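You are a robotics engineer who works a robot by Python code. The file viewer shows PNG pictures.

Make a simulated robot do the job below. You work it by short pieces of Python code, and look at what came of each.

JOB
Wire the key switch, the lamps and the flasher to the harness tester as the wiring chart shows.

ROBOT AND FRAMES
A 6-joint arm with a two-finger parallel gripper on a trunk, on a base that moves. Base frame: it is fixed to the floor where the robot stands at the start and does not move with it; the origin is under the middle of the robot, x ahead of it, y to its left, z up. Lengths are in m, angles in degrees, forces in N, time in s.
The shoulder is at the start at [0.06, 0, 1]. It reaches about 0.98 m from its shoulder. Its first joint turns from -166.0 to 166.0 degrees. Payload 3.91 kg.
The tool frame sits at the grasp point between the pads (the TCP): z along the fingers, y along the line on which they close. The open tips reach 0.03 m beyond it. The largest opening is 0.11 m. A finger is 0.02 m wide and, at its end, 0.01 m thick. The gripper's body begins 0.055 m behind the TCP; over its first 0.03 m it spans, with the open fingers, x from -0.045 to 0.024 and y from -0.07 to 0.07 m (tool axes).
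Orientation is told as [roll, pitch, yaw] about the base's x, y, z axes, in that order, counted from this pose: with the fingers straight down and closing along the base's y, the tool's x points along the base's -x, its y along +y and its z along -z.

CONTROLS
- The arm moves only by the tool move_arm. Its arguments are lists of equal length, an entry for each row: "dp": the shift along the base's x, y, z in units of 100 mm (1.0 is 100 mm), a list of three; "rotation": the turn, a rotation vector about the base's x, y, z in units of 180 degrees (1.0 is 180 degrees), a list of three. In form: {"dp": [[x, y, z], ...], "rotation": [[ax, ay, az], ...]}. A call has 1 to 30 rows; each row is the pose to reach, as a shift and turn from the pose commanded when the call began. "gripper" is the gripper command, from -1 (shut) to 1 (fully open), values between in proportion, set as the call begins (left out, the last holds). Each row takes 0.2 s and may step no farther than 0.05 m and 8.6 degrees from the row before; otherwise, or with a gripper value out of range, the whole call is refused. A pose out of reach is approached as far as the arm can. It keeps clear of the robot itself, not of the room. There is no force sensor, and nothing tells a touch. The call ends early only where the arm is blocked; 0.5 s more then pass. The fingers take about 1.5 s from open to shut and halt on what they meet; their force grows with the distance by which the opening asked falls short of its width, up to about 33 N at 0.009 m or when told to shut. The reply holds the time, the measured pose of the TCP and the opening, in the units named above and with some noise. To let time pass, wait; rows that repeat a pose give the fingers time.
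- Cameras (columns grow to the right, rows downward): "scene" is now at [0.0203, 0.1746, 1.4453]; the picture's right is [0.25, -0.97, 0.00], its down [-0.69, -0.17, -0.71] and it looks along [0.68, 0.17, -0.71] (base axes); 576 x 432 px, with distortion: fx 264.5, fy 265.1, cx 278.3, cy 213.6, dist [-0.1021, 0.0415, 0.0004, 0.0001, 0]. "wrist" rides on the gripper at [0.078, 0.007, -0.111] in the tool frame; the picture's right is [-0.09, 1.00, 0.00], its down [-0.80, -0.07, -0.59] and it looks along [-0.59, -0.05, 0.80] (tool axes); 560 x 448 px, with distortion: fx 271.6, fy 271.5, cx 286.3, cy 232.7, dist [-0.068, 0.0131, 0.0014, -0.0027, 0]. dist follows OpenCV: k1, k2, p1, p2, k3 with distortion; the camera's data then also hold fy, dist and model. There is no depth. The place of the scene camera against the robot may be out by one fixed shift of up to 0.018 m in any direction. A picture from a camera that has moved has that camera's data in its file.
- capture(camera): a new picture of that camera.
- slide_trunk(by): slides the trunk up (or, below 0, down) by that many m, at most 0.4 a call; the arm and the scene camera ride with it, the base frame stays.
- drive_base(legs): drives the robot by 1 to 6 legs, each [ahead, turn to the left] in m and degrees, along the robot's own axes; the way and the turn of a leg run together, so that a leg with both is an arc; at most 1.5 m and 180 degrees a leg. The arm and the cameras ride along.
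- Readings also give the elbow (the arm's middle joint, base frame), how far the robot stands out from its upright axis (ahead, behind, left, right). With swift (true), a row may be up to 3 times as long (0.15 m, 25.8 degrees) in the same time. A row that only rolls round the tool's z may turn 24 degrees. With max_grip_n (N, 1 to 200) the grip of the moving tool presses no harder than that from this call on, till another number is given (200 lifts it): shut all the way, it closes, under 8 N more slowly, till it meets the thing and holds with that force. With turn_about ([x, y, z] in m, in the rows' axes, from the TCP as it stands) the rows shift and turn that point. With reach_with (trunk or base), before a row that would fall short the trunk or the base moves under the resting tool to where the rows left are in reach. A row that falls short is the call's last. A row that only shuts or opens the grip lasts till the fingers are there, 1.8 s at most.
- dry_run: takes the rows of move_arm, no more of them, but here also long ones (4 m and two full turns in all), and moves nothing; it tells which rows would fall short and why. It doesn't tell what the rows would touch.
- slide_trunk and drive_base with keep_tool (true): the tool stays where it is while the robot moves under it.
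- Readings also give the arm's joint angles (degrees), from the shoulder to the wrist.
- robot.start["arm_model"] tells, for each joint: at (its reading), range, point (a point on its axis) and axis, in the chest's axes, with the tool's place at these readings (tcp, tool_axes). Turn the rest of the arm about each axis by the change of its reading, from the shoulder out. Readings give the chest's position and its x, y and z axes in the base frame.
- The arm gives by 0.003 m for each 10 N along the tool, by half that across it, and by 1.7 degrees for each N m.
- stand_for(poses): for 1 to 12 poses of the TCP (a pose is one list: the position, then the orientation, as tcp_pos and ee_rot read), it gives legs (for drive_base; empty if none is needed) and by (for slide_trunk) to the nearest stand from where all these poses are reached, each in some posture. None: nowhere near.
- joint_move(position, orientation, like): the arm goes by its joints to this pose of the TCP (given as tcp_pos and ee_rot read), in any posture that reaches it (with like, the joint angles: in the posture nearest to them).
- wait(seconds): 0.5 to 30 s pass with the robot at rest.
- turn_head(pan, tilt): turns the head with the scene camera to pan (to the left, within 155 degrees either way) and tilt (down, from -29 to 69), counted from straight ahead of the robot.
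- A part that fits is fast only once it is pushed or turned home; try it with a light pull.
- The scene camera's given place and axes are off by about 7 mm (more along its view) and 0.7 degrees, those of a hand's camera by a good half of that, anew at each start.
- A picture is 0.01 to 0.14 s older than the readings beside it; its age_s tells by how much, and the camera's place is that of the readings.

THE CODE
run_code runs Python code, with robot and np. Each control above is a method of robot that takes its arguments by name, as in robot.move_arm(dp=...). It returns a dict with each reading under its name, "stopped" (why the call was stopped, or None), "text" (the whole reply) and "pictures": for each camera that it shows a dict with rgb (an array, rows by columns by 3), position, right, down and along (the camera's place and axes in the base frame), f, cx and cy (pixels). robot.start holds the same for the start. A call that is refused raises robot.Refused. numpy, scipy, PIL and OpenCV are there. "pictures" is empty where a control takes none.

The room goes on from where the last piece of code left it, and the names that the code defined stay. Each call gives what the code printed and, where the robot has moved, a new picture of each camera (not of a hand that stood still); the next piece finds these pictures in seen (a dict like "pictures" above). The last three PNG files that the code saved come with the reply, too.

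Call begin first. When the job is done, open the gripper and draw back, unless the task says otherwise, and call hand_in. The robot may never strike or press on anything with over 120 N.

Request:
begin()

```text
The code runs in /workdir/runs/start0.
time: 0.0
tcp_pos: [0.3707, 0.1626, 1.1714]
ee_rot: [-0.1, 0.0, 0.0]
finger_gap: 0.1098
joint angles: [-27.6, -8.3, 0.0, 107.9, 0.0, 80.4, 27.6]
elbow: [0.0426, -0.0095, 1.4004]
trunk travel left (down, up): [-0.425, 0.185]
robot x, y, heading: [0.0003, -0.0002, -0.2]
stands out: [0.423, 0.26, 0.263, 0.263]
chest position: [-0.0001, -0.0007, 0.9993]
chest axes: [[1.0, 0.0, 0.0], [0.0, 1.0, 0.0], [0.0, 0.0, 1.0]]
head pan, tilt: [14.3, 45.0]
at 0 s; pictures: scene, wrist
```

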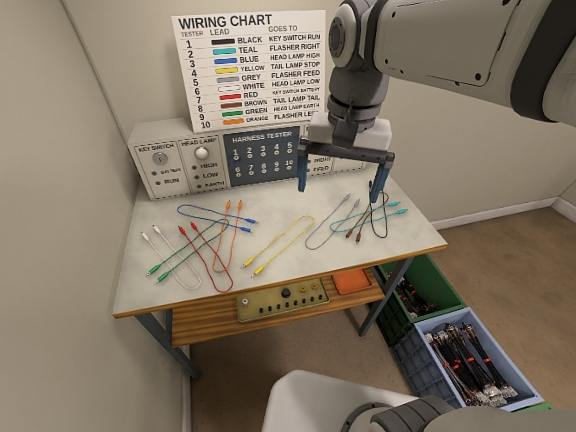

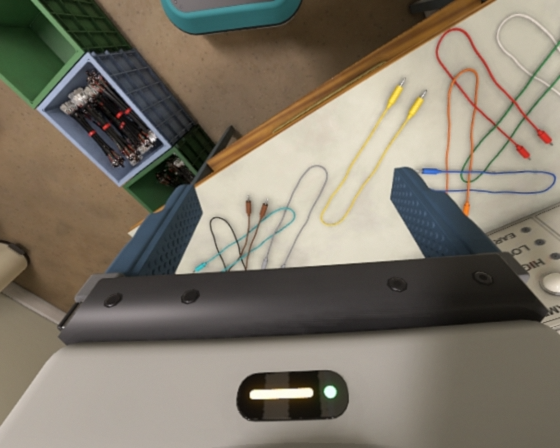

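```python
import cv2, json, time
from PIL import Image
s=robot.start
for k,v in s.items():
    if k=='pictures':
        for c,p in v.items():
            print(c,{a:(b if a!='rgb' else b.shape) for a,b in p.items()})
    else: print(k,v)
im=s['pictures']['scene']['rgb']
Image.fromarray(im).resize((1728,1296),Image.LANCZOS).save('a.png')
print([m for m in dir(robot)])
```

```text
stopped None
text time: 0.0
tcp_pos: [0.3707, 0.1626, 1.1714]
ee_rot: [-0.1, 0.0, 0.0]
finger_gap: 0.1098
joint angles: [-27.6, -8.3, 0.0, 107.9, 0.0, 80.4, 27.6]
elbow: [0.0426, -0.0095, 1.4004]
trunk travel left (down, up): [-0.425, 0.185]
robot x, y, heading: [0.0003, -0.0002, -0.2]
stands out: [0.423, 0.26, 0.263, 0.263]
chest position: [-0.0001, -0.0007, 0.9993]
chest axes: [[1.0, 0.0, 0.0], [0.0, 1.0, 0.0], [0.0, 0.0, 1.0]]
head pan, tilt: [14.3, 45.0]
time 0.0
tcp_pos [0.3707, 0.1626, 1.1714]
ee_rot [-0.1, 0.0, 0.0]
finger_gap 0.1098
joint angles [-27.6, -8.3, 0.0, 107.9, 0.0, 80.4, 27.6]
elbow [0.0426, -0.0095, 1.4004]
trunk travel left (down, up) [-0.425, 0.185]
robot x, y, heading [0.0003, -0.0002, -0.2]
stands out [0.423, 0.26, 0.263, 0.263]
chest position [-0.0001, -0.0007, 0.9993]
chest axes [[1.0, 0.0, 0.0], [0.0, 1.0, 0.0], [0.0, 0.0, 1.0]]
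head pan, tilt [14.3, 45.0]
scene {'position': array([0.0203, 0.1746, 1.4453]), 'right': array([ 0.2465, -0.9691,  0.    ]), 'down': array([-0.6857, -0.1744, -0.7067]), 'along': array([ 0.6849,  0.1742, -0.7075]), 'f': 264.5, 'cx': 278.3, 'cy': 213.6, 'fy': 265.1, 'dist': array([-1.021e-01,  4.150e-02,  4.000e-04,  1.000e-04,  0.000e+00]), 'model': 'radial', 'age_s': 0.086, 'rgb': (432, 576, 3)}
wrist {'position': array([0.2921, 0.1687, 1.2833]), 'right': array([ 8.790e-02,  9.961e-01, -2.000e-04]), 'down': array([ 0.8009, -0.0706,  0.5945]), 'along': array([ 0.5922, -0.0524, -0.8041]), 'f': 271.6, 'cx': 286.3, 'cy': 232.7, 'fy': 271.5, 'dist': array([-0.068 ,  0.0131,  0.0014, -0.0027,  0.    ]), 'model': 'radial', 'age_s': 0.083, 'rgb': (448, 560, 3)}
arm_model {'at': [-27.6, -8.28, 0.0, 107.93, 0.0, 80.35, 27.6], 'range': [[-164.0, 164.0], [-84.0, 118.0], [0.0, 0.0], [2.0, 147.0], [-164.0, 164.0], [-115.0, 115.0], [-172.0, 172.0]], 'point': [[0.06, 0.0, -0.1598], [0.06, 0.0, 0.0002], [0.0447, -0.0081, 0.1189], [0.042, -0.0094, 0.4014], [0.1511, 0.0476, 0.4189], [0.3709, 0.1625, 0.3767], [0.3709, 0.1625, 0.3067]], 'axis': [[0.0, 0.0, -1.0], [-0.4633, 0.8862, 0.0], [0.0, 0.0, 0.0], [-0.4633, 0.8862, 0.0], [0.8737, 0.4568, -0.1675], [-0.4633, 0.8862, -0.0001], [0.0001, 0.0, -1.0]], 'slides': [False, False, False, False, False, False, False], 'tcp': [0.3709, 0.1625, 0.1717], 'tool_axes': [[-1.0, 0.0, -0.0001], [0.0, 1.0, 0.0], [0.0001, 0.0, -1.0]]}
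['Refused', '__class__', '__delattr__', '__dict__', '__dir__', '__doc__', '__eq__', '__firstlineno__', '__format__', '__ge__', '__getattr__', '__getattribute__', '__getstate__', '__gt__', '__hash__', '__init__', '__init_subclass__', '__le__', '__lt__', '__module__', '__ne__', '__new__', '__reduce__', '__reduce_ex__', '__repr__', '__setattr__', '__sizeof__', '__static_attributes__', '__str__', '__subclasshook__', '__weakref__', '_answer', '_n', 'start']
at 0 s; pictures: a.png
```

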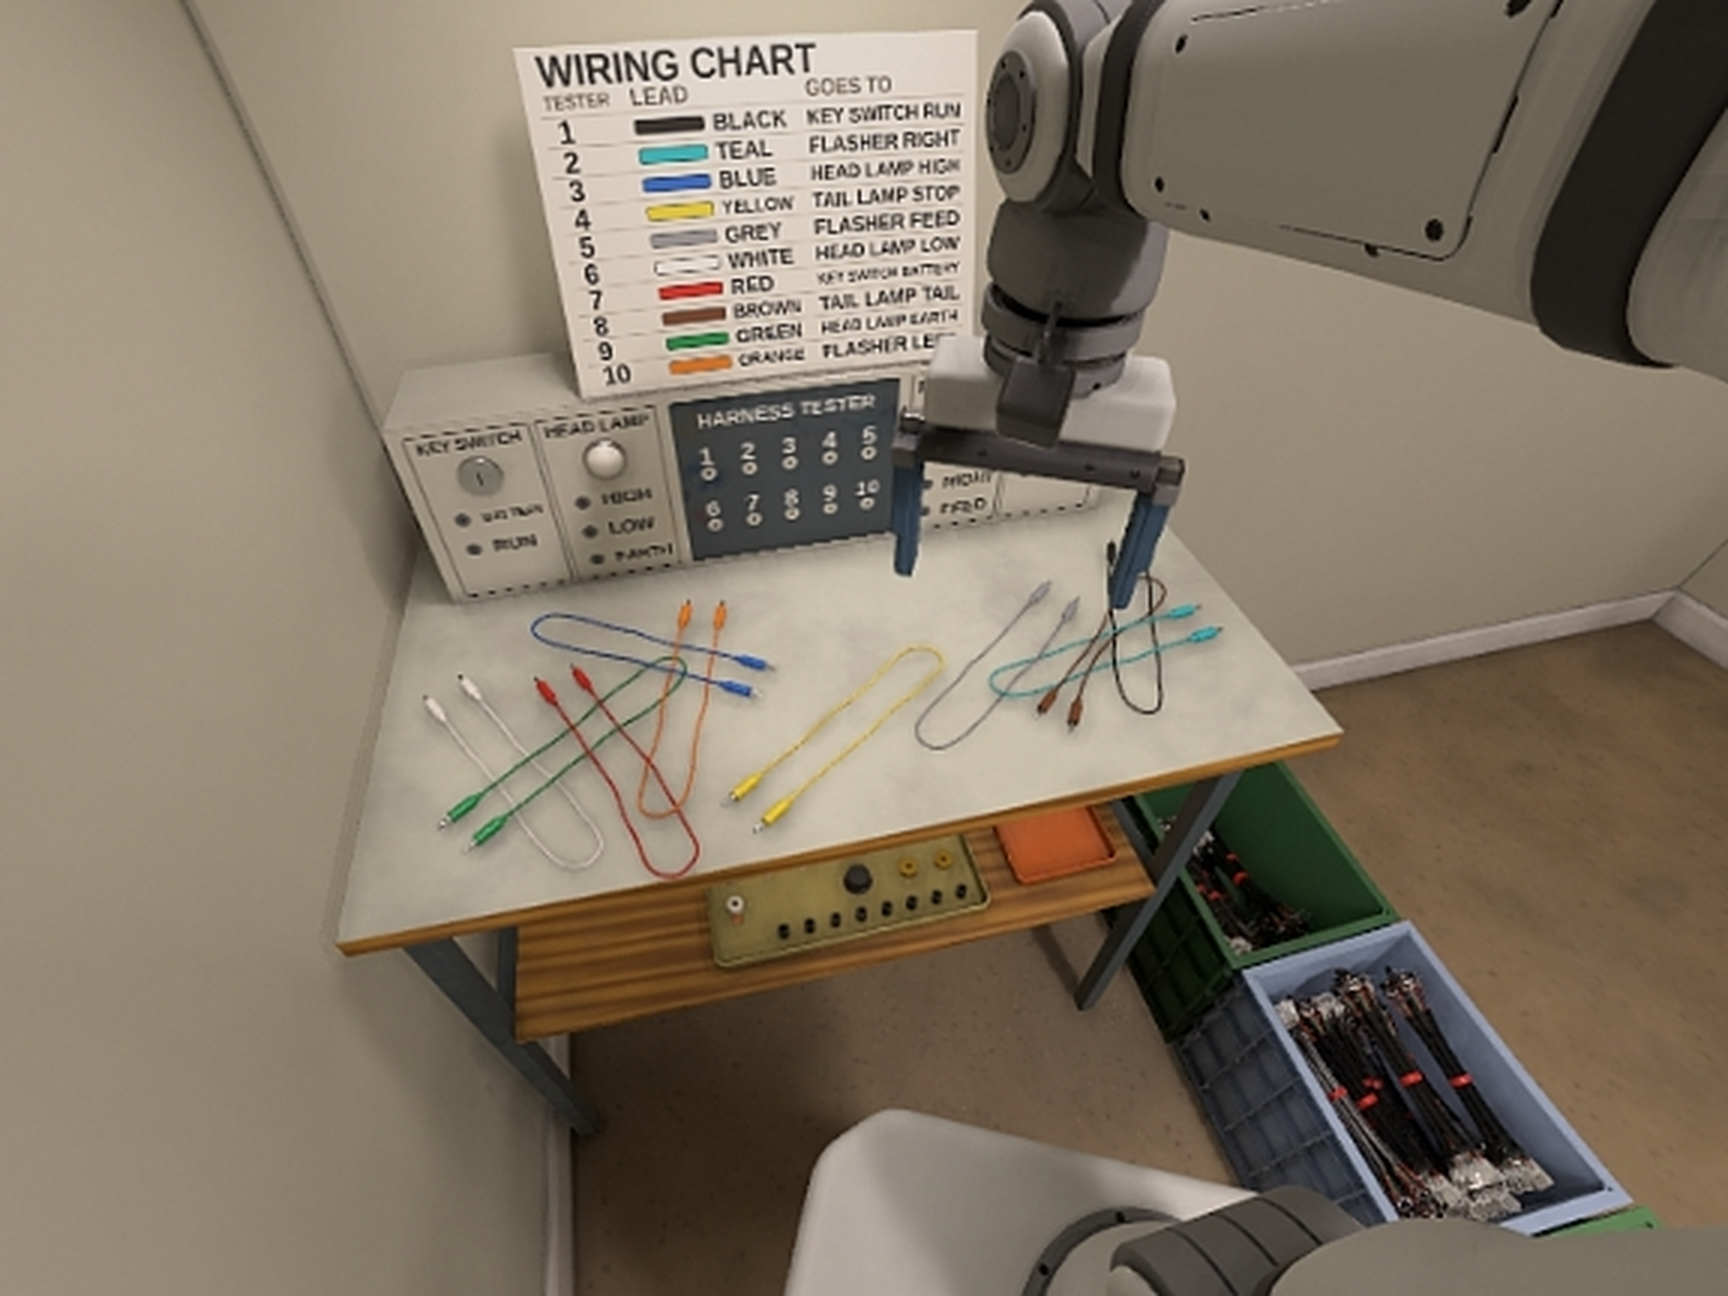

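```python
lib=r'''
import numpy as np, cv2, time, pickle
from PIL import Image, ImageDraw
from scipy.spatial.transform import Rotation as Ro
np.set_printoptions(precision=4,suppress=True,linewidth=160)
def Kof(p): return np.array([[p['f'],0,p['cx']],[0,p['fy'],p['cy']],[0,0,1.]])
def Rof(p):
    M=np.array([p['right'],p['down'],p['along']],float).T
    U,_,V=np.linalg.svd(M); return U@V
def proj(p,X):
    X=np.atleast_2d(np.array(X,float)); Xc=(X-p['position'])@Rof(p)
    uv,_=cv2.projectPoints(Xc,np.zeros(3),np.zeros(3),Kof(p),np.array(p['dist'],float))
    return uv.reshape(-1,2)
def ray(p,uv):
    uv=np.array(uv,float).reshape(-1,1,2)
    n=cv2.undistortPointsIter(uv,Kof(p),np.array(p['dist'],float),None,None,(3,50,1e-9)).reshape(-1,2)
    d=np.c_[n,np.ones(len(n))]@Rof(p).T
    return d/np.linalg.norm(d,axis=1)[:,None]
def onplane(p,uv,P0,n):
    d=ray(p,uv); n=np.array(n,float)
    t=((np.array(P0)-p['position'])@n)/(d@n)
    return p['position']+d*t[:,None]
def onz(p,uv,z): return onplane(p,uv,[0,0,z],[0,0,1])
def tri(obs):
    A=np.zeros((3,3));b=np.zeros(3)
    for p,uv in obs:
        d=ray(p,uv)[0];M=np.eye(3)-np.outer(d,d);A+=M;b+=M@p['position']
    X=np.linalg.solve(A,b)
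    return X,[float(np.linalg.norm(proj(p,X)[0]-uv)) for p,uv in obs]
def crop(p,box,sc,name=None,grid=0,pts=None):
    im=p['rgb'] if isinstance(p,dict) else p
    x0,y0,x1,y1=box
    I=Image.fromarray(im).crop(box).resize((int((x1-x0)*sc),int((y1-y0)*sc)),Image.BICUBIC)
    d=ImageDraw.Draw(I)
    if grid:
        for x in range(-(-x0//grid)*grid,x1,grid):
            X=(x-x0+.5)*sc; d.line([X,0,X,8],fill=(255,0,255)); d.text((X+2,8),str(x),fill=(255,0,255))
        for y in range(-(-y0//grid)*grid,y1,grid):
            Y=(y-y0+.5)*sc; d.line([0,Y,8,Y],fill=(255,0,255)); d.text((10,Y-4),str(y),fill=(255,0,255))
    if pts is not None:
        for q in np.atleast_2d(pts):
            X=(q[0]-x0+.5)*sc;Y=(q[1]-y0+.5)*sc
            d.line([X-5,Y,X+5,Y],fill=(255,0,255));d.line([X,Y-5,X,Y+5],fill=(255,0,255))
    if name: I.save(name)
    return I
R0=np.diag([-1.,1,-1])
def rpy2R(e): return Ro.from_euler('xyz',e,degrees=True).as_matrix()@R0
def R2rpy(R): return Ro.from_matrix(R@R0.T).as_euler('xyz',degrees=True)
'''
open('lib1.py','w').write(lib); exec(lib)
S=s['pictures']['scene'];W=s['pictures']['wrist']
for a,b in [((747/3-.33,785/3-.33),(395,96)),((777/3-.33,811/3-.33),(415,107)),((752/3-.33,662/3-.33),(430,171)),((736/3-.33,688/3-.33),(430,171)),((1047/3-.33,703/3-.33),(264,210)),((1074/3-.33,713/3-.33),(249,208)),((545/3-.33,692/3-.33),(545,137)),((582/3-.33,680/3-.33),(523,151))]:
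    print(tri([(S,a),(W,b)]))
for z in (0.75,0.78,0.8):
  print(z,onz(S,np.array([(337,944),(1342,731),(457,601),(1095,507)])/3-.33,z))
```

```text
(array([0.37  , 0.3259, 0.8891]), [6.299085911745852, 11.992966475617198])
(array([0.3783, 0.3294, 0.8728]), [6.595576402318435, 12.03702682298621])
(array([0.458 , 0.3567, 0.9448]), [2.289722154074819, 4.518167035787148])
(array([0.4931, 0.394 , 0.8669]), [0.6218110059635988, 1.124174390917255])
(array([0.5382, 0.1044, 0.8787]), [1.2486886991803634, 1.9844070655265833])
(array([0.5335, 0.0784, 0.8765]), [1.2834571638896901, 2.021811801753454])
(array([0.4491, 0.5829, 0.8566]), [0.3147224816484341, 0.6169719895160076])
(array([0.47  , 0.5511, 0.8603]), [0.4417775457202005, 0.8490219265393167])
0.75 [[ 0.1958  0.6974  0.75  ]
 [ 0.6969 -0.2553  0.75  ]
 [ 0.6432  0.8558  0.75  ]
 [ 1.0694  0.0363  0.75  ]]
0.78 [[ 0.1882  0.6748  0.78  ]
 [ 0.6677 -0.2367  0.78  ]
 [ 0.6163  0.8264  0.78  ]
 [ 1.0242  0.0422  0.78  ]]
0.8 [[ 0.1832  0.6598  0.8   ]
 [ 0.6482 -0.2244  0.8   ]
 [ 0.5984  0.8068  0.8   ]
 [ 0.994   0.0462  0.8   ]]
at 0 s; pictures: none, as the robot has not moved
```

```python
r=robot.drive_base(legs=[[0,27.6]])
print(r['text'])
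r=robot.turn_head(pan=-12,tilt=45)
print(r['text'])
```

```text
time: 2.2
tcp_pos: [0.2582, 0.313, 1.1724]
ee_rot: [0.0, 0.0, 26.9]
finger_gap: 0.1098
joint angles: [-27.7, -8.3, 0.0, 107.8, 0.0, 80.4, 27.7]
elbow: [0.0435, 0.009, 1.4]
trunk travel left (down, up): [-0.425, 0.185]
robot x, y, heading: [-0.0004, -0.0033, 26.9]
stands out: [0.423, 0.26, 0.263, 0.263]
chest position: [0.0007, -0.0025, 0.9999]
chest axes: [[0.892, 0.452, 0.0003], [-0.452, 0.892, -0.0002], [-0.0004, 0.0001, 1.0]]
head pan, tilt: [14.3, 45.0]
time: 3.5
tcp_pos: [0.2585, 0.313, 1.1723]
ee_rot: [0.0, 0.0, 26.9]
finger_gap: 0.1098
joint angles: [-27.7, -8.3, 0.0, 107.8, 0.0, 80.4, 27.7]
elbow: [0.0435, 0.009, 1.4]
trunk travel left (down, up): [-0.425, 0.185]
robot x, y, heading: [-0.0004, -0.0033, 26.9]
stands out: [0.423, 0.26, 0.263, 0.263]
chest position: [0.0011, -0.0026, 0.9998]
chest axes: [[0.8919, 0.4522, 0.0], [-0.4522, 0.8919, 0.0], [0.0, 0.0, 1.0]]
head pan, tilt: [-11.9, 45.0]
at 3 s; pictures: scene, wrist
```

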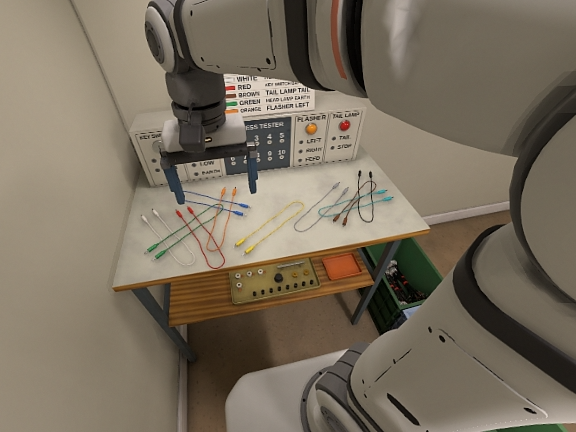

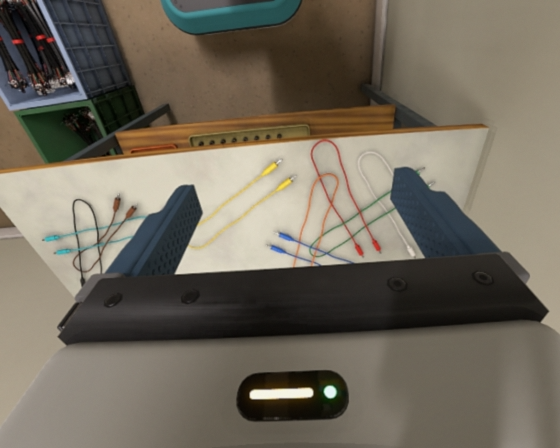

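```python
lib=r'''
def Rz(a): return Ro.from_euler('z',a,degrees=True).as_matrix()
def Ry(a): return Ro.from_euler('y',a,degrees=True).as_matrix()
def Rx(a): return Ro.from_euler('x',a,degrees=True).as_matrix()
WB=Rz(27.6)   # work -> base
def RT(tilt,yaw=0,flip=False,roll=0):
    R=Rz(yaw)@Rx(roll)@Ry(-tilt)@R0
    return R@Rz(180) if flip else R
def wpic(p):
    q=dict(p)
    for k in('position','right','down','along'): q[k]=WB.T@np.array(p[k],float)
    return q
def meas(r): return WB.T@np.array(r['tcp_pos'],float), WB.T@rpy2R(r['ee_rot'])
def ang(A,B): return np.degrees(np.linalg.norm(Ro.from_matrix(A@B.T).as_rotvec()))
def upd(r):
    G['r']=r; G['mp'],G['mR']=meas(r); G['q']=r.get('joint angles'); G['gap']=r.get('finger_gap')
def sync(): G['p'],G['R']=G['mp'].copy(),G['mR'].copy()
def interp(p0,Ra,p1,Rb,step,astep):
    rv=Ro.from_matrix(Rb@Ra.T).as_rotvec()
    n=int(max(1,np.ceil(np.linalg.norm(p1-p0)/step-1e-9),np.ceil(np.degrees(np.linalg.norm(rv))/astep-1e-9)))
    return [(p0+(p1-p0)*i/n,Ro.from_rotvec(rv*i/n).as_matrix()@Ra) for i in range(1,n+1)]
def rows(ps):
    dp=[(WB@(p-G['p'])*10).tolist() for p,R in ps]
    ro=[(WB@Ro.from_matrix(R@G['R'].T).as_rotvec()/np.pi).tolist() for p,R in ps]
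    return dp,ro
def run(ps,grip=None,quiet=True,**kw):
    r=None
    while ps:
        n=min(30,len(ps))
        while n>1 and max(ang(R,G['R']) for p,R in ps[:n])>150: n-=1
        ch,ps=ps[:n],ps[n:]
        dp,ro=rows(ch)
        if grip is not None: kw['gripper']=grip
        r=robot.move_arm(dp=dp,rotation=ro,**kw); upd(r)
        G['p'],G['R']=ch[-1][0].copy(),ch[-1][1].copy()
        if r['stopped'] or 'short' in r['text']:
            print('STOPPED',r['stopped'],r['text']); sync(); raise RuntimeError('stopped')
    if not quiet: stat()
    return r
def stat(): print('t',G['r']['time'],'p',G['mp'],'err mm',(G['mp']-G['p'])*1000,'rot',np.degrees(Ro.from_matrix(G['mR']@G['R'].T).as_rotvec()).round(2),'gap',G['gap'],'q',G['q'])
def path(wps,step=0.035,astep=7):
    ps=[];p,R=G['p'],G['R']
    for p1,R1 in wps:
        p1=p if p1 is None else np.array(p1,float); R1=R if R1 is None else R1
        ps+=interp(p,R,p1,R1,step,astep);p,R=p1,R1
    return ps
def go(p=None,R=None,step=0.035,astep=7,hold=1,**kw):
    ps=path([(p,R)],step,astep); return run(ps+[ps[-1]]*hold,**kw)
def dry(wps):
    dp,ro=rows([(np.array(p,float),R) for p,R in wps]); return robot.dry_run(dp=dp,rotation=ro)
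def snap(cam='wrist'):
    r=robot.capture(camera=cam); p=wpic(r['pictures'][cam])
    if 'tcp_pos' in r: upd(r)
    p['tp'],p['tR']=G['mp'].copy(),G['mR'].copy(); p['cp'],p['cR']=G['p'].copy(),G['R'].copy(); p['gap']=G['gap']
    return p
def g2c(w): return float(np.clip(w/0.11*2-1,-1,1))
'''
open('lib2.py','w').write(lib); G={}; exec(lib)
upd(r); sync(); stat()
d=dry([([0.62,0.0,1.06],RT(40))]); print(d['text'])
go([0.58,0.0,1.08],RT(40),quiet=False)
r=robot.capture(camera='wrist'); print(r.keys(), r['text'])
P=snap(); crop(P,(0,0,560,448),2.5,'a.png')
```

```text
t 3.5 p [0.3741 0.1576 1.1723] err mm [0. 0. 0.] rot [0. 0. 0.] gap 0.1098 q [-27.7, -8.3, 0.0, 107.8, 0.0, 80.4, 27.7]
every row is in reach
t 5.6 p [ 0.5785 -0.001   1.0807] err mm [-1.5426 -1.0122  0.7   ] rot [-0.  -0.1 -0. ] gap 0.1098 q [-0.9, 1.9, 0.0, 119.5, -0.3, 18.5, 0.4]
dict_keys(['stopped', 'text', 'taken', 'pictures']) taken
at 6 s; pictures: scene, wrist, a.png
```

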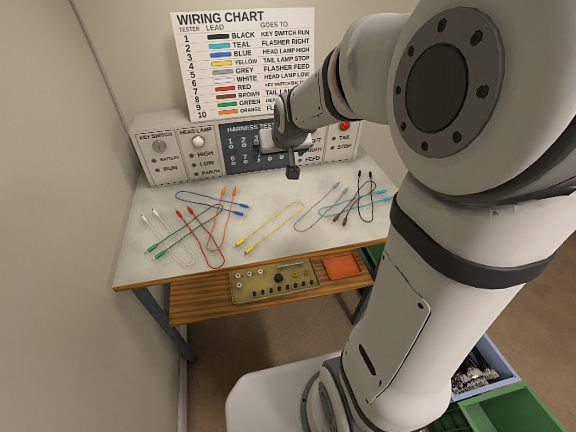

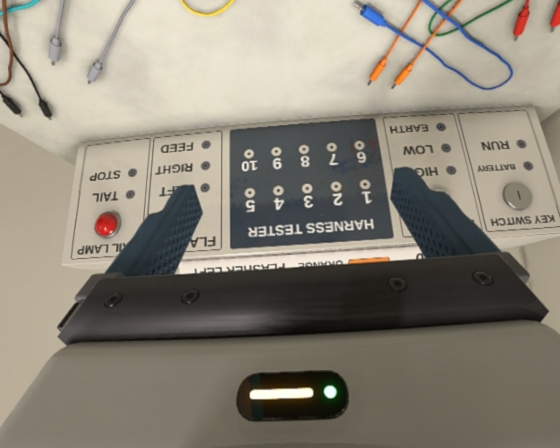

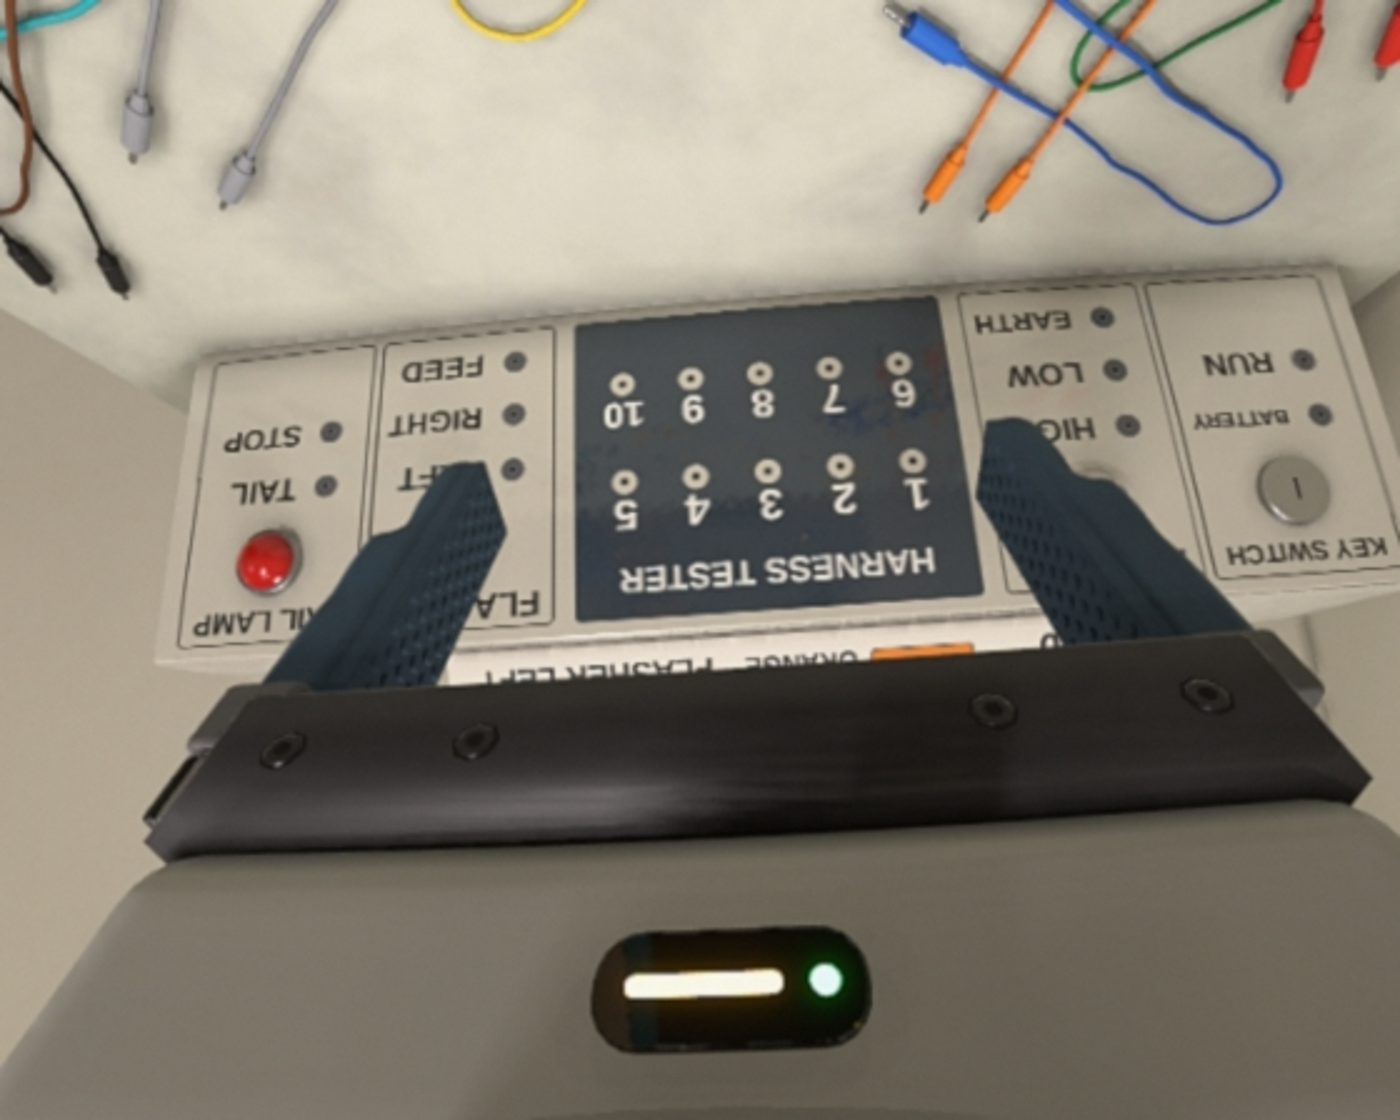

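```python
names=['1','2','3','4','5','6','7','8','9','10','BAT','RUN','HIGH','LOW','EARTH','LEFT','RIGHT','FEED','TAIL','STOP']
w25=np.array([(912,460),(840,466),(768,471),(696,476),(624,482),(898,363),(829,368),(760,373),(691,378),(622,384),(1320,414),(1303,359),(1128,425),(1114,370),(1102,317),(512,468),(513,414),(514,361),(325,486),(330,432)])/2.5-.3
s3=np.array([(708,472),(749,467),(789,462),(829,456),(868,451),(715,524),(754,519),(792,513),(830,508),(867,503),(462,520),(474,549),(582,502),(590,531),(597,559)])/3-.33
SW=wpic(S)
P0=P
for i in range(15): print(names[i],tri([(SW,s3[i]),(P,w25[i])]))
print(P['position'],P['tR'].T@(P['position']-P['tp']),P['tR'].T@Rof(P))
r=robot.wait(seconds=0.5);upd(r);stat()
r=robot.wait(seconds=0.5);upd(r);stat()
r=robot.wait(seconds=0.5);upd(r);stat()
```

```text
1 (array([0.8763, 0.1134, 0.9433]), [2.1719502292781754, 4.4981117133833])
2 (array([0.8823, 0.0659, 0.9402]), [1.8876641658756241, 3.866747134677097])
3 (array([0.8942, 0.0172, 0.9337]), [1.6019573504456381, 3.2208402834641054])
4 (array([ 0.9135, -0.0353,  0.924 ]), [1.3664964925752345, 2.679504170932878])
5 (array([ 0.9332, -0.0913,  0.9139]), [0.6904587257223499, 1.3332984587302021])
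6 (array([0.8673, 0.1121, 0.8759]), [2.1054183287427177, 4.561096673101927])
7 (array([0.8717, 0.0653, 0.8725]), [1.9718045253159193, 4.235187868917388])
8 (array([0.8849, 0.0174, 0.8641]), [1.9566872891021971, 4.112005727316447])
9 (array([ 0.9052, -0.0344,  0.8502]), [1.7406757469554839, 3.5408795671856983])
10 (array([ 0.9464, -0.0948,  0.823 ]), [1.1671140541758613, 2.2547490990401275])
BAT (array([0.8578, 0.3837, 0.9379]), [2.202830888305834, 4.731462580961085])
RUN (array([0.8562, 0.3823, 0.8985]), [2.2125784217727444, 4.847504590031168])
HIGH (array([0.861 , 0.2548, 0.9362]), [2.262747735986737, 4.826601492660185])
LOW (array([0.8598, 0.2537, 0.8967]), [2.226446596491154, 4.842269770983891])
EARTH (array([0.8573, 0.2532, 0.8576]), [2.1557543756274624, 4.786886261516859])
[0.4461 0.0043 1.1154] [ 0.0789  0.0053 -0.1118] [[-0.0883 -0.801  -0.5921]
 [ 0.9961 -0.0712 -0.0522]
 [-0.0003 -0.5944  0.8042]]
t 6.1 p [ 0.5788 -0.0011  1.0806] err mm [-1.2304 -1.0626  0.6   ] rot [-0.  -0.1 -0. ] gap 0.1098 q [-1.0, 1.9, 0.0, 119.6, -0.5, 18.4, 0.6]
t 6.6 p [ 0.5788 -0.0011  1.0807] err mm [-1.2304 -1.0626  0.7   ] rot [-0.  -0.1 -0. ] gap 0.1098 q [-0.9, 1.9, 0.0, 119.5, -0.5, 18.4, 0.6]
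t 7.1 p [ 0.5788 -0.0011  1.0807] err mm [-1.2304 -1.0626  0.7   ] rot [-0.  -0.1 -0. ] gap 0.1098 q [-0.9, 1.9, 0.0, 119.5, -0.5, 18.4, 0.6]
at 7 s; pictures: scene, wrist
```

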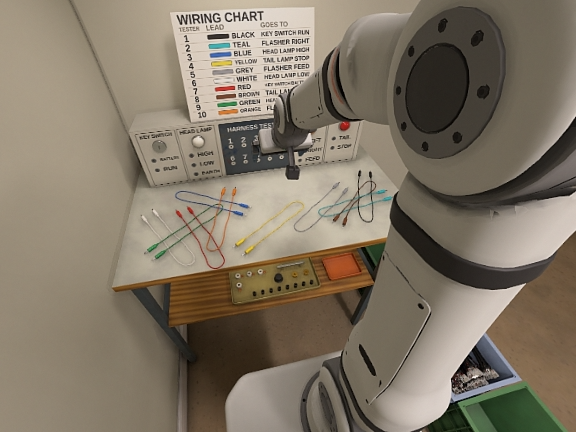

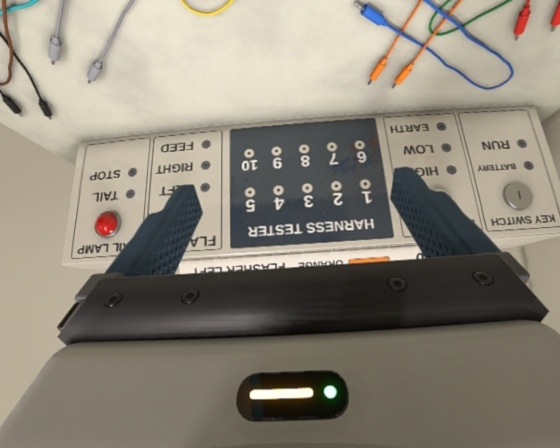

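```python
views=[P0]
poses=[([0.62,0.15,1.05],RT(35,0)),([0.64,0.28,1.04],RT(33,0)),([0.62,0.25,1.05],RT(35,-20)),([0.62,-0.05,1.05],RT(35,25)),([0.62,-0.15,1.05],RT(35,0)),([0.62,-0.2,1.05],RT(35,20)),([0.64,0.05,1.04],RT(33,-25))]
print(dry(poses)['text'])
for p,R in poses:
    go(p,R,hold=3,quiet=False); views.append(snap())
def mosaic(ps,name,cols=3,box=(0,0,560,290),sc=1):
    ims=[crop(p,box,sc) for p in ps]; w,h=ims[0].size
    M=Image.new('RGB',(w*cols,h*(-(-len(ims)//cols))))
    for i,I in enumerate(ims): M.paste(I,((i%cols)*w,(i//cols)*h))
    M.save(name)
mosaic(views,'a.png')
```

```text
every row is in reach
t 8.9 p [0.618  0.1503 1.0501] err mm [-1.9534  0.2606  0.1   ] rot [-0.08  0.2   0.04] gap 0.1098 q [-19.7, 13.8, 0.0, 107.7, -24.0, 27.3, 37.3]
t 10.4 p [0.6398 0.2794 1.0393] err mm [-0.1643 -0.6436 -0.7   ] rot [ 0.17 -0.1  -0.19] gap 0.1098 q [-31.8, 24.5, 0.0, 93.0, -28.0, 36.7, 50.2]
t 11.8 p [0.6202 0.2496 1.0493] err mm [ 0.1984 -0.436  -0.7   ] rot [-0.08  0.03 -0.06] gap 0.1098 q [-33.8, 22.8, 0.0, 94.6, -38.9, 47.0, 76.3]
t 14.2 p [ 0.6184 -0.0516  1.05  ] err mm [-1.6185 -1.5612  0.    ] rot [ 0.3   0.14 -0.17] gap 0.1098 q [11.7, 13.3, 0.0, 108.5, 37.5, 35.2, -64.0]
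t 15.8 p [ 0.6195 -0.1528  1.0496] err mm [-0.4953 -2.8024 -0.4   ] rot [ 0.41  0.1  -0.01] gap 0.1098 q [18.1, 13.7, 0.0, 107.9, 24.5, 27.2, -37.5]
t 17.1 p [ 0.6194 -0.2027  1.0498] err mm [-0.6367 -2.717  -0.2   ] rot [ 0.22 -0.13  0.02] gap 0.1098 q [27.4, 19.1, 0.0, 100.1, 39.3, 42.8, -73.3]
t 19.6 p [0.6385 0.0497 1.0387] err mm [-1.4944 -0.2565 -1.3   ] rot [-0.01 -0.22 -0.25] gap 0.1098 q [-12.5, 16.7, 0.0, 104.7, -33.9, 35.8, 60.8]
at 20 s; pictures: scene, wrist, a.png
```

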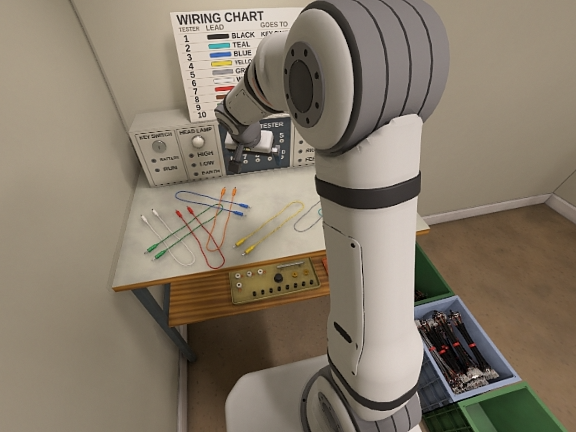

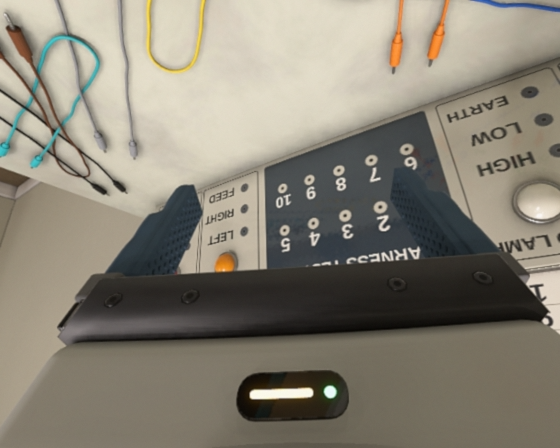

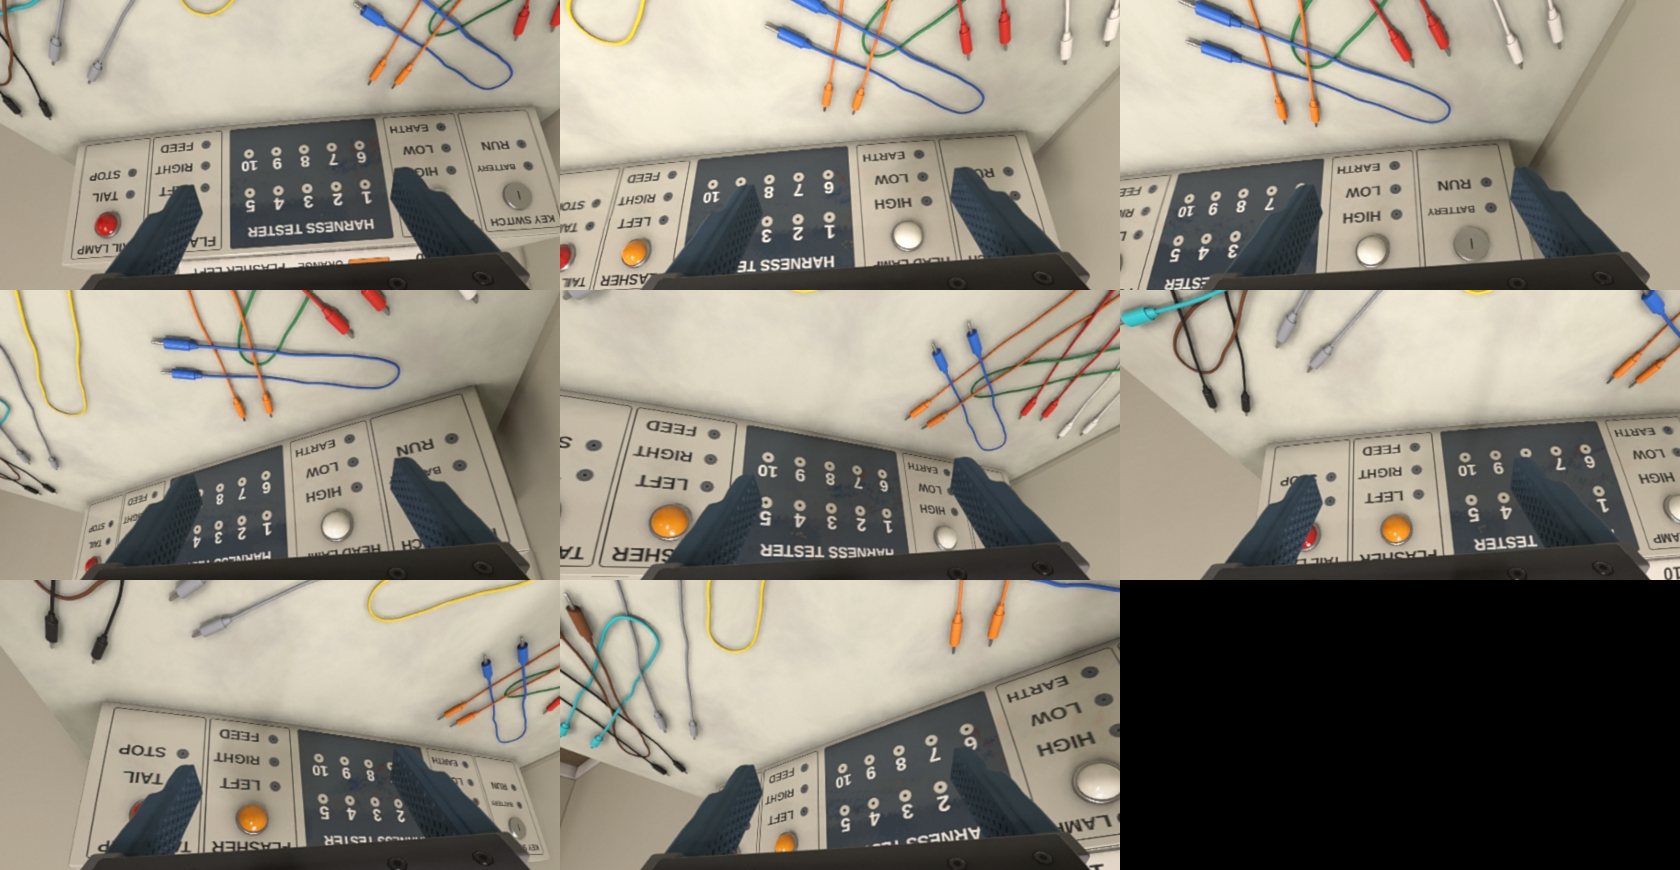

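```python
V=views
print('6',tri([(V[0],w25[5]),(V[1],(268,174)),(V[3],(265,185)),(V[4],(323,183)),(V[5],(467,159)),(V[7],(407,149))]))
print('5',tri([(V[0],w25[4]),(V[2],(58,240)),(V[4],(206,212)),(V[5],(351,209)),(V[6],(323,219)),(V[7],(284,230))]))
print('EARTH',tri([(V[0],w25[14]),(V[1],(359,154)),(V[2],(274,165)),(V[3],(349,149)),(V[7],(529,92))]))
print('HIGH',tri([(V[0],w25[12]),(V[1],(366,201)),(V[2],(276,214)),(V[3],(356,197))]))
print('FEED',tri([(V[0],w25[17]),(V[1],(111,175)),(V[4],(154,144)),(V[5],(295,157)),(V[6],(273,159))]))
print('STOP',tri([(V[0],w25[19]),(V[4],(34,155)),(V[5],(210,186)),(V[6],(183,174))]))
print('RUN',tri([(V[0],w25[11]),(V[2],(366,182)),(V[3],(451,148))]))
crop(V[2],(230,130,420,270),8,'a.png',grid=10)
crop(V[4],(0,110,280,270),6,'b.png',grid=10)
```

```text
6 (array([0.852 , 0.1139, 0.8776]), [1.3681463993990282, 0.7958359984026804, 0.5903619596988927, 1.4873796868696871, 2.01999560232113, 2.8561221398632224])
5 (array([ 0.8536, -0.0724,  0.946 ]), [0.7907046975072226, 0.3210798346941191, 1.2564456889986328, 1.4742696356901093, 0.5295778887383822, 2.0914732270180547])
EARTH (array([0.8529, 0.2553, 0.8538]), [1.2196439837959747, 0.3951693257732631, 0.924245112672043, 0.8418269638828029, 2.158597906382216])
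HIGH (array([0.8533, 0.2546, 0.9332]), [0.7000929592279814, 0.33633528095336807, 0.4670545379622521, 0.7297606732152873])
FEED (array([ 0.85  , -0.1474,  0.8515]), [0.14108769791173495, 0.9522074710024181, 1.0089674812306537, 1.2918157571237001, 1.0421335480548042])
STOP (array([ 0.85  , -0.2786,  0.8905]), [0.5497922890831355, 0.9750131626186742, 1.1062857261020487, 0.10193043655418847])
RUN (array([0.8534, 0.3846, 0.8934]), [0.8417604927830948, 0.5682560028742979, 0.6879008452727696])
at 20 s; pictures: a.png, b.png
```

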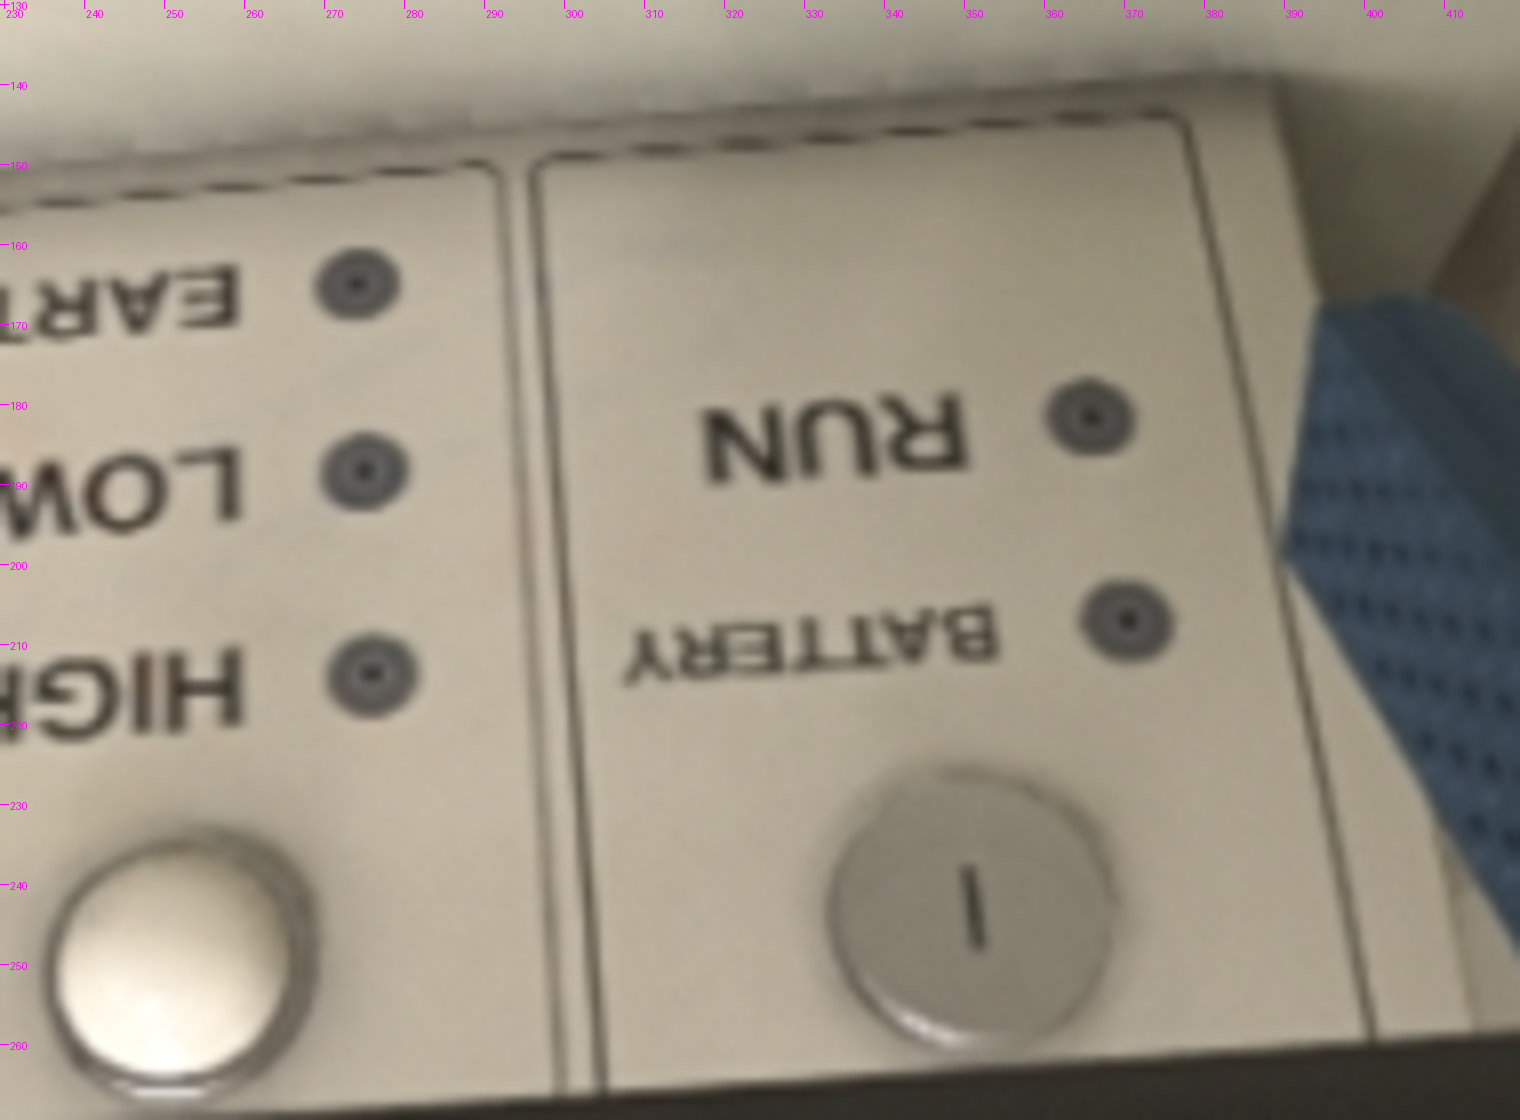

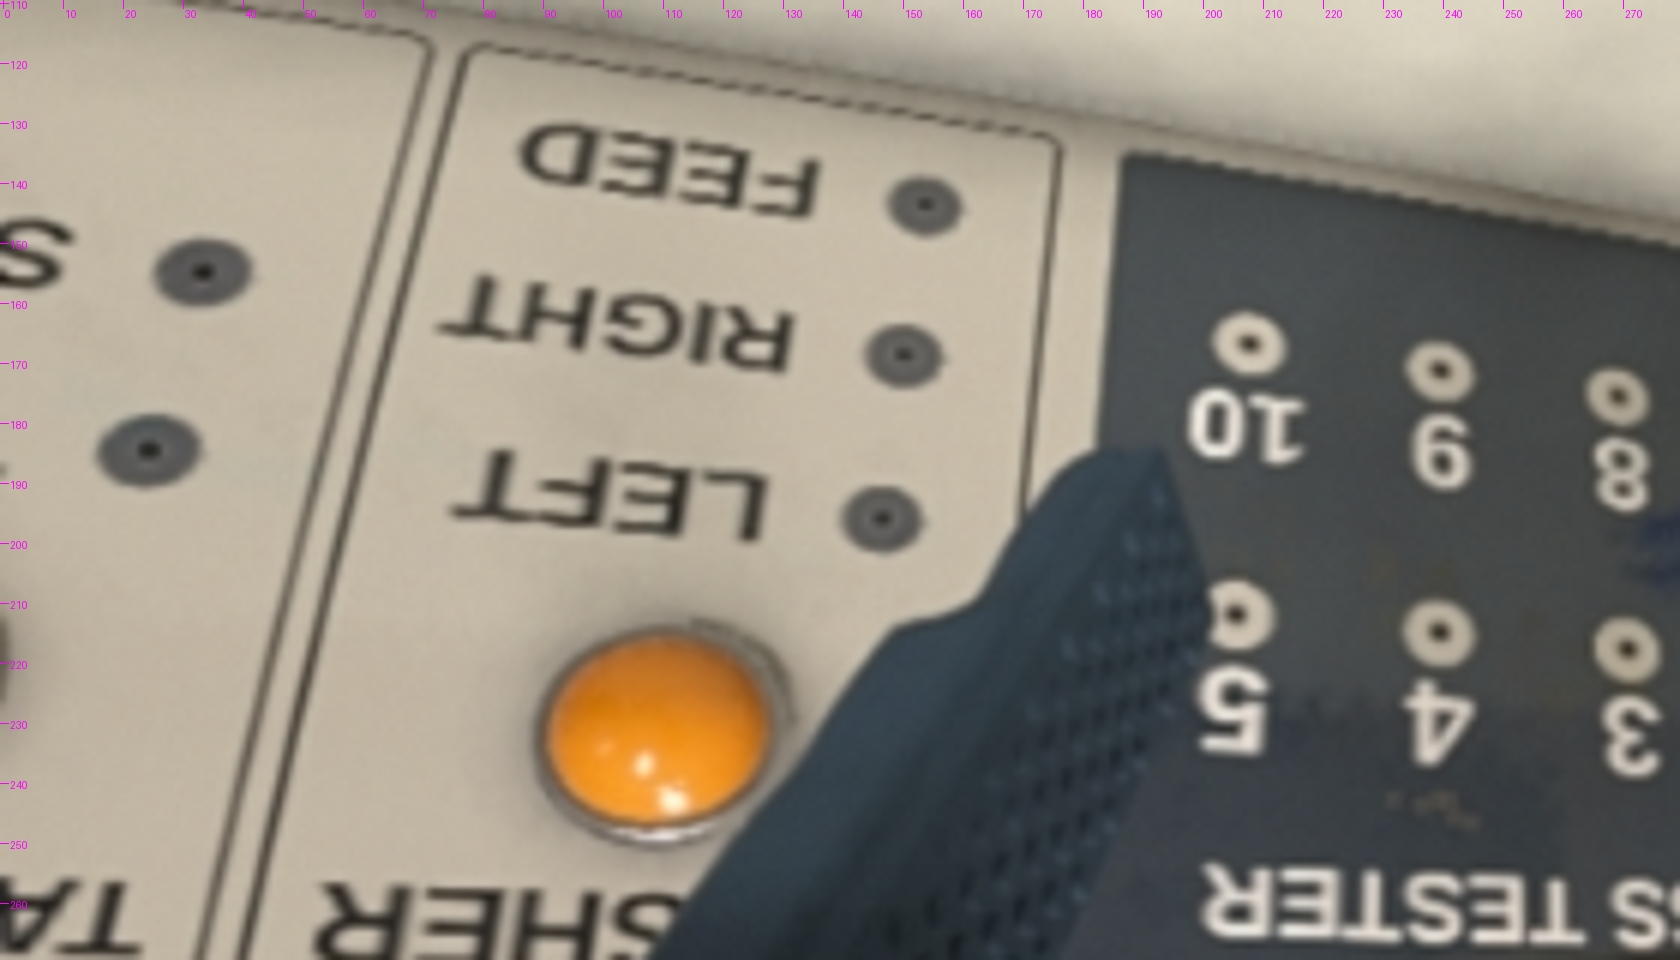

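```python
lib=r'''
from scipy.ndimage import gaussian_filter, map_coordinates
from scipy.optimize import least_squares
def rect(p,X0,e1,e2,h1,h2,res):
    a=np.arange(-h1,h1+1e-9,res);b=np.arange(-h2,h2+1e-9,res)
    A,B=np.meshgrid(a,b); X=np.array(X0)+A.reshape(-1,1)*np.array(e1)+B.reshape(-1,1)*np.array(e2)
    uv=proj(p,X).astype(np.float32)
    return cv2.remap(p['rgb'],uv[:,0].reshape(A.shape),uv[:,1].reshape(A.shape),cv2.INTER_CUBIC),uv
FM=np.zeros((448,560),np.uint8)
cv2.fillPoly(FM,[np.array([(0,270),(100,270),(130,220),(145,210),(160,205),(178,182),(196,182),(205,212),(178,272),(422,258),(388,200),(391,165),(412,164),(436,188),(450,192),(505,250),(560,248),(560,448),(0,448)])],1)
def ring(p,X0,light,search=0.006,mask=FM):
    res=0.00025;T=0.0105
    I,uv=rect(p,X0,[0,-1,0],[0,0,-1],T+search,T+search,res)
    c=proj(p,X0)[0]
    if (np.array(X0)-p['position'])@p['along']<0.03 or not(8<c[0]<552 and 8<c[1]<440): return None
    g=I.astype(np.float32).mean(2)
    a=np.arange(-T,T+1e-9,res);A,B=np.meshgrid(a,a);r=np.hypot(A,B)
    t=np.where(r<0.0021,0.1,np.where(r<0.008,0.7,0.25)) if light else np.where(r<0.0021,0.1,np.where(r<0.008,0.33,0.7))
    d=np.linalg.norm(X0-p['position'])/p['f']
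    t=gaussian_filter(t,0.7*d/res).astype(np.float32)
    C=cv2.matchTemplate(g,t,cv2.TM_CCOEFF_NORMED)
    j,i=np.unravel_index(C.argmax(),C.shape)
    if min(i,j)==0 or i==C.shape[1]-1 or j==C.shape[0]-1: return None
    di=.5*(C[j,i-1]-C[j,i+1])/(C[j,i-1]-2*C[j,i]+C[j,i+1]);dj=.5*(C[j-1,i]-C[j+1,i])/(C[j-1,i]-2*C[j,i]+C[j+1,i])
    X=np.array(X0)+np.array([0,-((i+di)*res-search),-((j+dj)*res-search)])
    th=np.linspace(0,6.28,16);rim=proj(p,X+0.010*np.c_[0*th,np.cos(th),np.sin(th)])
    if rim.min()<1 or rim[:,0].max()>558 or rim[:,1].max()>446: return None
    if mask is not None and mask[rim[:,1].astype(int),rim[:,0].astype(int)].any(): return None
    return proj(p,X)[0],float(C[j,i]),X
'''
open('lib3.py','w').write(lib); exec(lib)
SK=onplane(V[0],w25,[0.852,0,0],[1,0,0]); print(SK)
poses=[([0.74,0.06,0.99],RT(38,0)),([0.74,0.06,0.99],RT(38,0)@Rz(40)),([0.74,0.0,0.99],RT(38,0)@Rz(-40)),([0.76,0.0,0.96],RT(30,0)),([0.76,-0.14,0.95],RT(30,0)),([0.76,-0.26,0.96],RT(30,0)),([0.74,-0.2,1.03],RT(15,0)),([0.74,0.0,1.03],RT(15,0)),([0.74,0.25,1.03],RT(15,0)),([0.76,0.36,0.96],RT(30,0)),([0.76,0.25,0.95],RT(30,0)),([0.74,0.2,1.0],RT(52,0))]
print(dry(poses)['text'])
for p,R in poses:
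    go(p,R,hold=3,quiet=False); views.append(snap())
mosaic(views[8:],'a.png')
```

```text
[[ 0.852   0.1116  0.9467]
 [ 0.852   0.0656  0.9472]
 [ 0.852   0.0196  0.9469]
 [ 0.852  -0.0266  0.9465]
 [ 0.852  -0.0734  0.9466]
 [ 0.852   0.1117  0.8768]
 [ 0.852   0.0658  0.8767]
 [ 0.852   0.0198  0.8763]
 [ 0.852  -0.0264  0.8757]
 [ 0.852  -0.0732  0.8757]
 [ 0.852   0.384   0.9331]
 [ 0.852   0.384   0.8926]
 [ 0.852   0.2543  0.9326]
 [ 0.852   0.2536  0.8927]
 [ 0.852   0.2542  0.8523]
 [ 0.852  -0.1479  0.9301]
 [ 0.852  -0.1481  0.8906]
 [ 0.852  -0.1483  0.8499]
 [ 0.852  -0.2792  0.9306]
 [ 0.852  -0.2794  0.8904]]
every row is in reach
t 21.2 p [0.7395 0.0594 0.99  ] err mm [-0.5468 -0.6296  0.    ] rot [-0.16 -0.2   0.08] gap 0.1098 q [-7.2, 29.5, 0.0, 95.0, -13.6, 18.1, 17.9]
t 23.1 p [0.739  0.0587 0.9907] err mm [-1.0061 -1.2922  0.7   ] rot [-0.2   0.13 -0.13] gap 0.1098 q [-7.1, 29.5, 0.0, 94.9, -12.9, 18.4, 57.2]
t 26.2 p [ 0.7407 -0.0003  0.9889] err mm [ 0.6569 -0.2746 -1.1   ] rot [ 0.07  0.13 -0.02] gap 0.1098 q [-0.9, 29.1, 0.0, 95.5, -0.3, 17.5, -39.4]
t 28.1 p [ 0.7595 -0.0013  0.9597] err mm [-0.4867 -1.3309 -0.3   ] rot [-0.09  0.2   0.05] gap 0.1098 q [-1.0, 35.7, 0.0, 86.5, -0.6, 27.9, 0.6]
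t 29.8 p [ 0.7595 -0.142   0.9505] err mm [-0.4793 -2.0474  0.5   ] rot [-0.17  0.2   0.  ] gap 0.1098 q [12.3, 38.3, 0.0, 83.3, 12.9, 29.7, -22.8]
t 31.4 p [ 0.76   -0.2611  0.9589] err mm [ 0.0086 -1.1239 -1.1   ] rot [-0.09  0.2   0.05] gap 0.1098 q [22.7, 43.3, 0.0, 72.8, 18.8, 37.6, -35.9]
t 32.6 p [ 0.7389 -0.2018  1.029 ] err mm [-1.105  -1.7901 -1.    ] rot [-0.29 -0.2   0.12] gap 0.1098 q [16.8, 40.3, 0.0, 63.8, 4.8, 61.4, -19.5]
t 34.6 p [ 0.7402 -0.0009  1.0289] err mm [ 0.1976 -0.9373 -1.1   ] rot [-0.29 -0.2   0.12] gap 0.1098 q [-1.0, 35.2, 0.0, 72.6, -0.4, 57.0, 0.3]
t 36.9 p [0.7409 0.2473 1.029 ] err mm [ 0.88   -2.7056 -1.    ] rot [ 0.   0.  -0.1] gap 0.1098 q [-22.5, 43.9, 0.0, 57.4, -6.2, 64.8, 23.8]
t 38.5 p [0.7599 0.3598 0.9583] err mm [-0.1353 -0.1981 -1.7   ] rot [ 0.   0.1 -0.2] gap 0.1098 q [-32.0, 51.3, 0.0, 57.7, -20.8, 46.8, 42.5]
t 40.0 p [0.7591 0.2475 0.9474] err mm [-0.8677 -2.5433 -2.6   ] rot [ 0.   0.1 -0.2] gap 0.1098 q [-23.6, 43.4, 0.0, 74.3, -19.2, 35.8, 36.0]
t 41.5 p [0.7391 0.1982 0.9997] err mm [-0.8565 -1.7863 -0.3   ] rot [-0.19  0.2  -0.04] gap 0.1098 q [-22.0, 31.2, 0.0, 96.5, -82.0, 16.8, 95.0]
at 42 s; pictures: scene, wrist, a.png
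```

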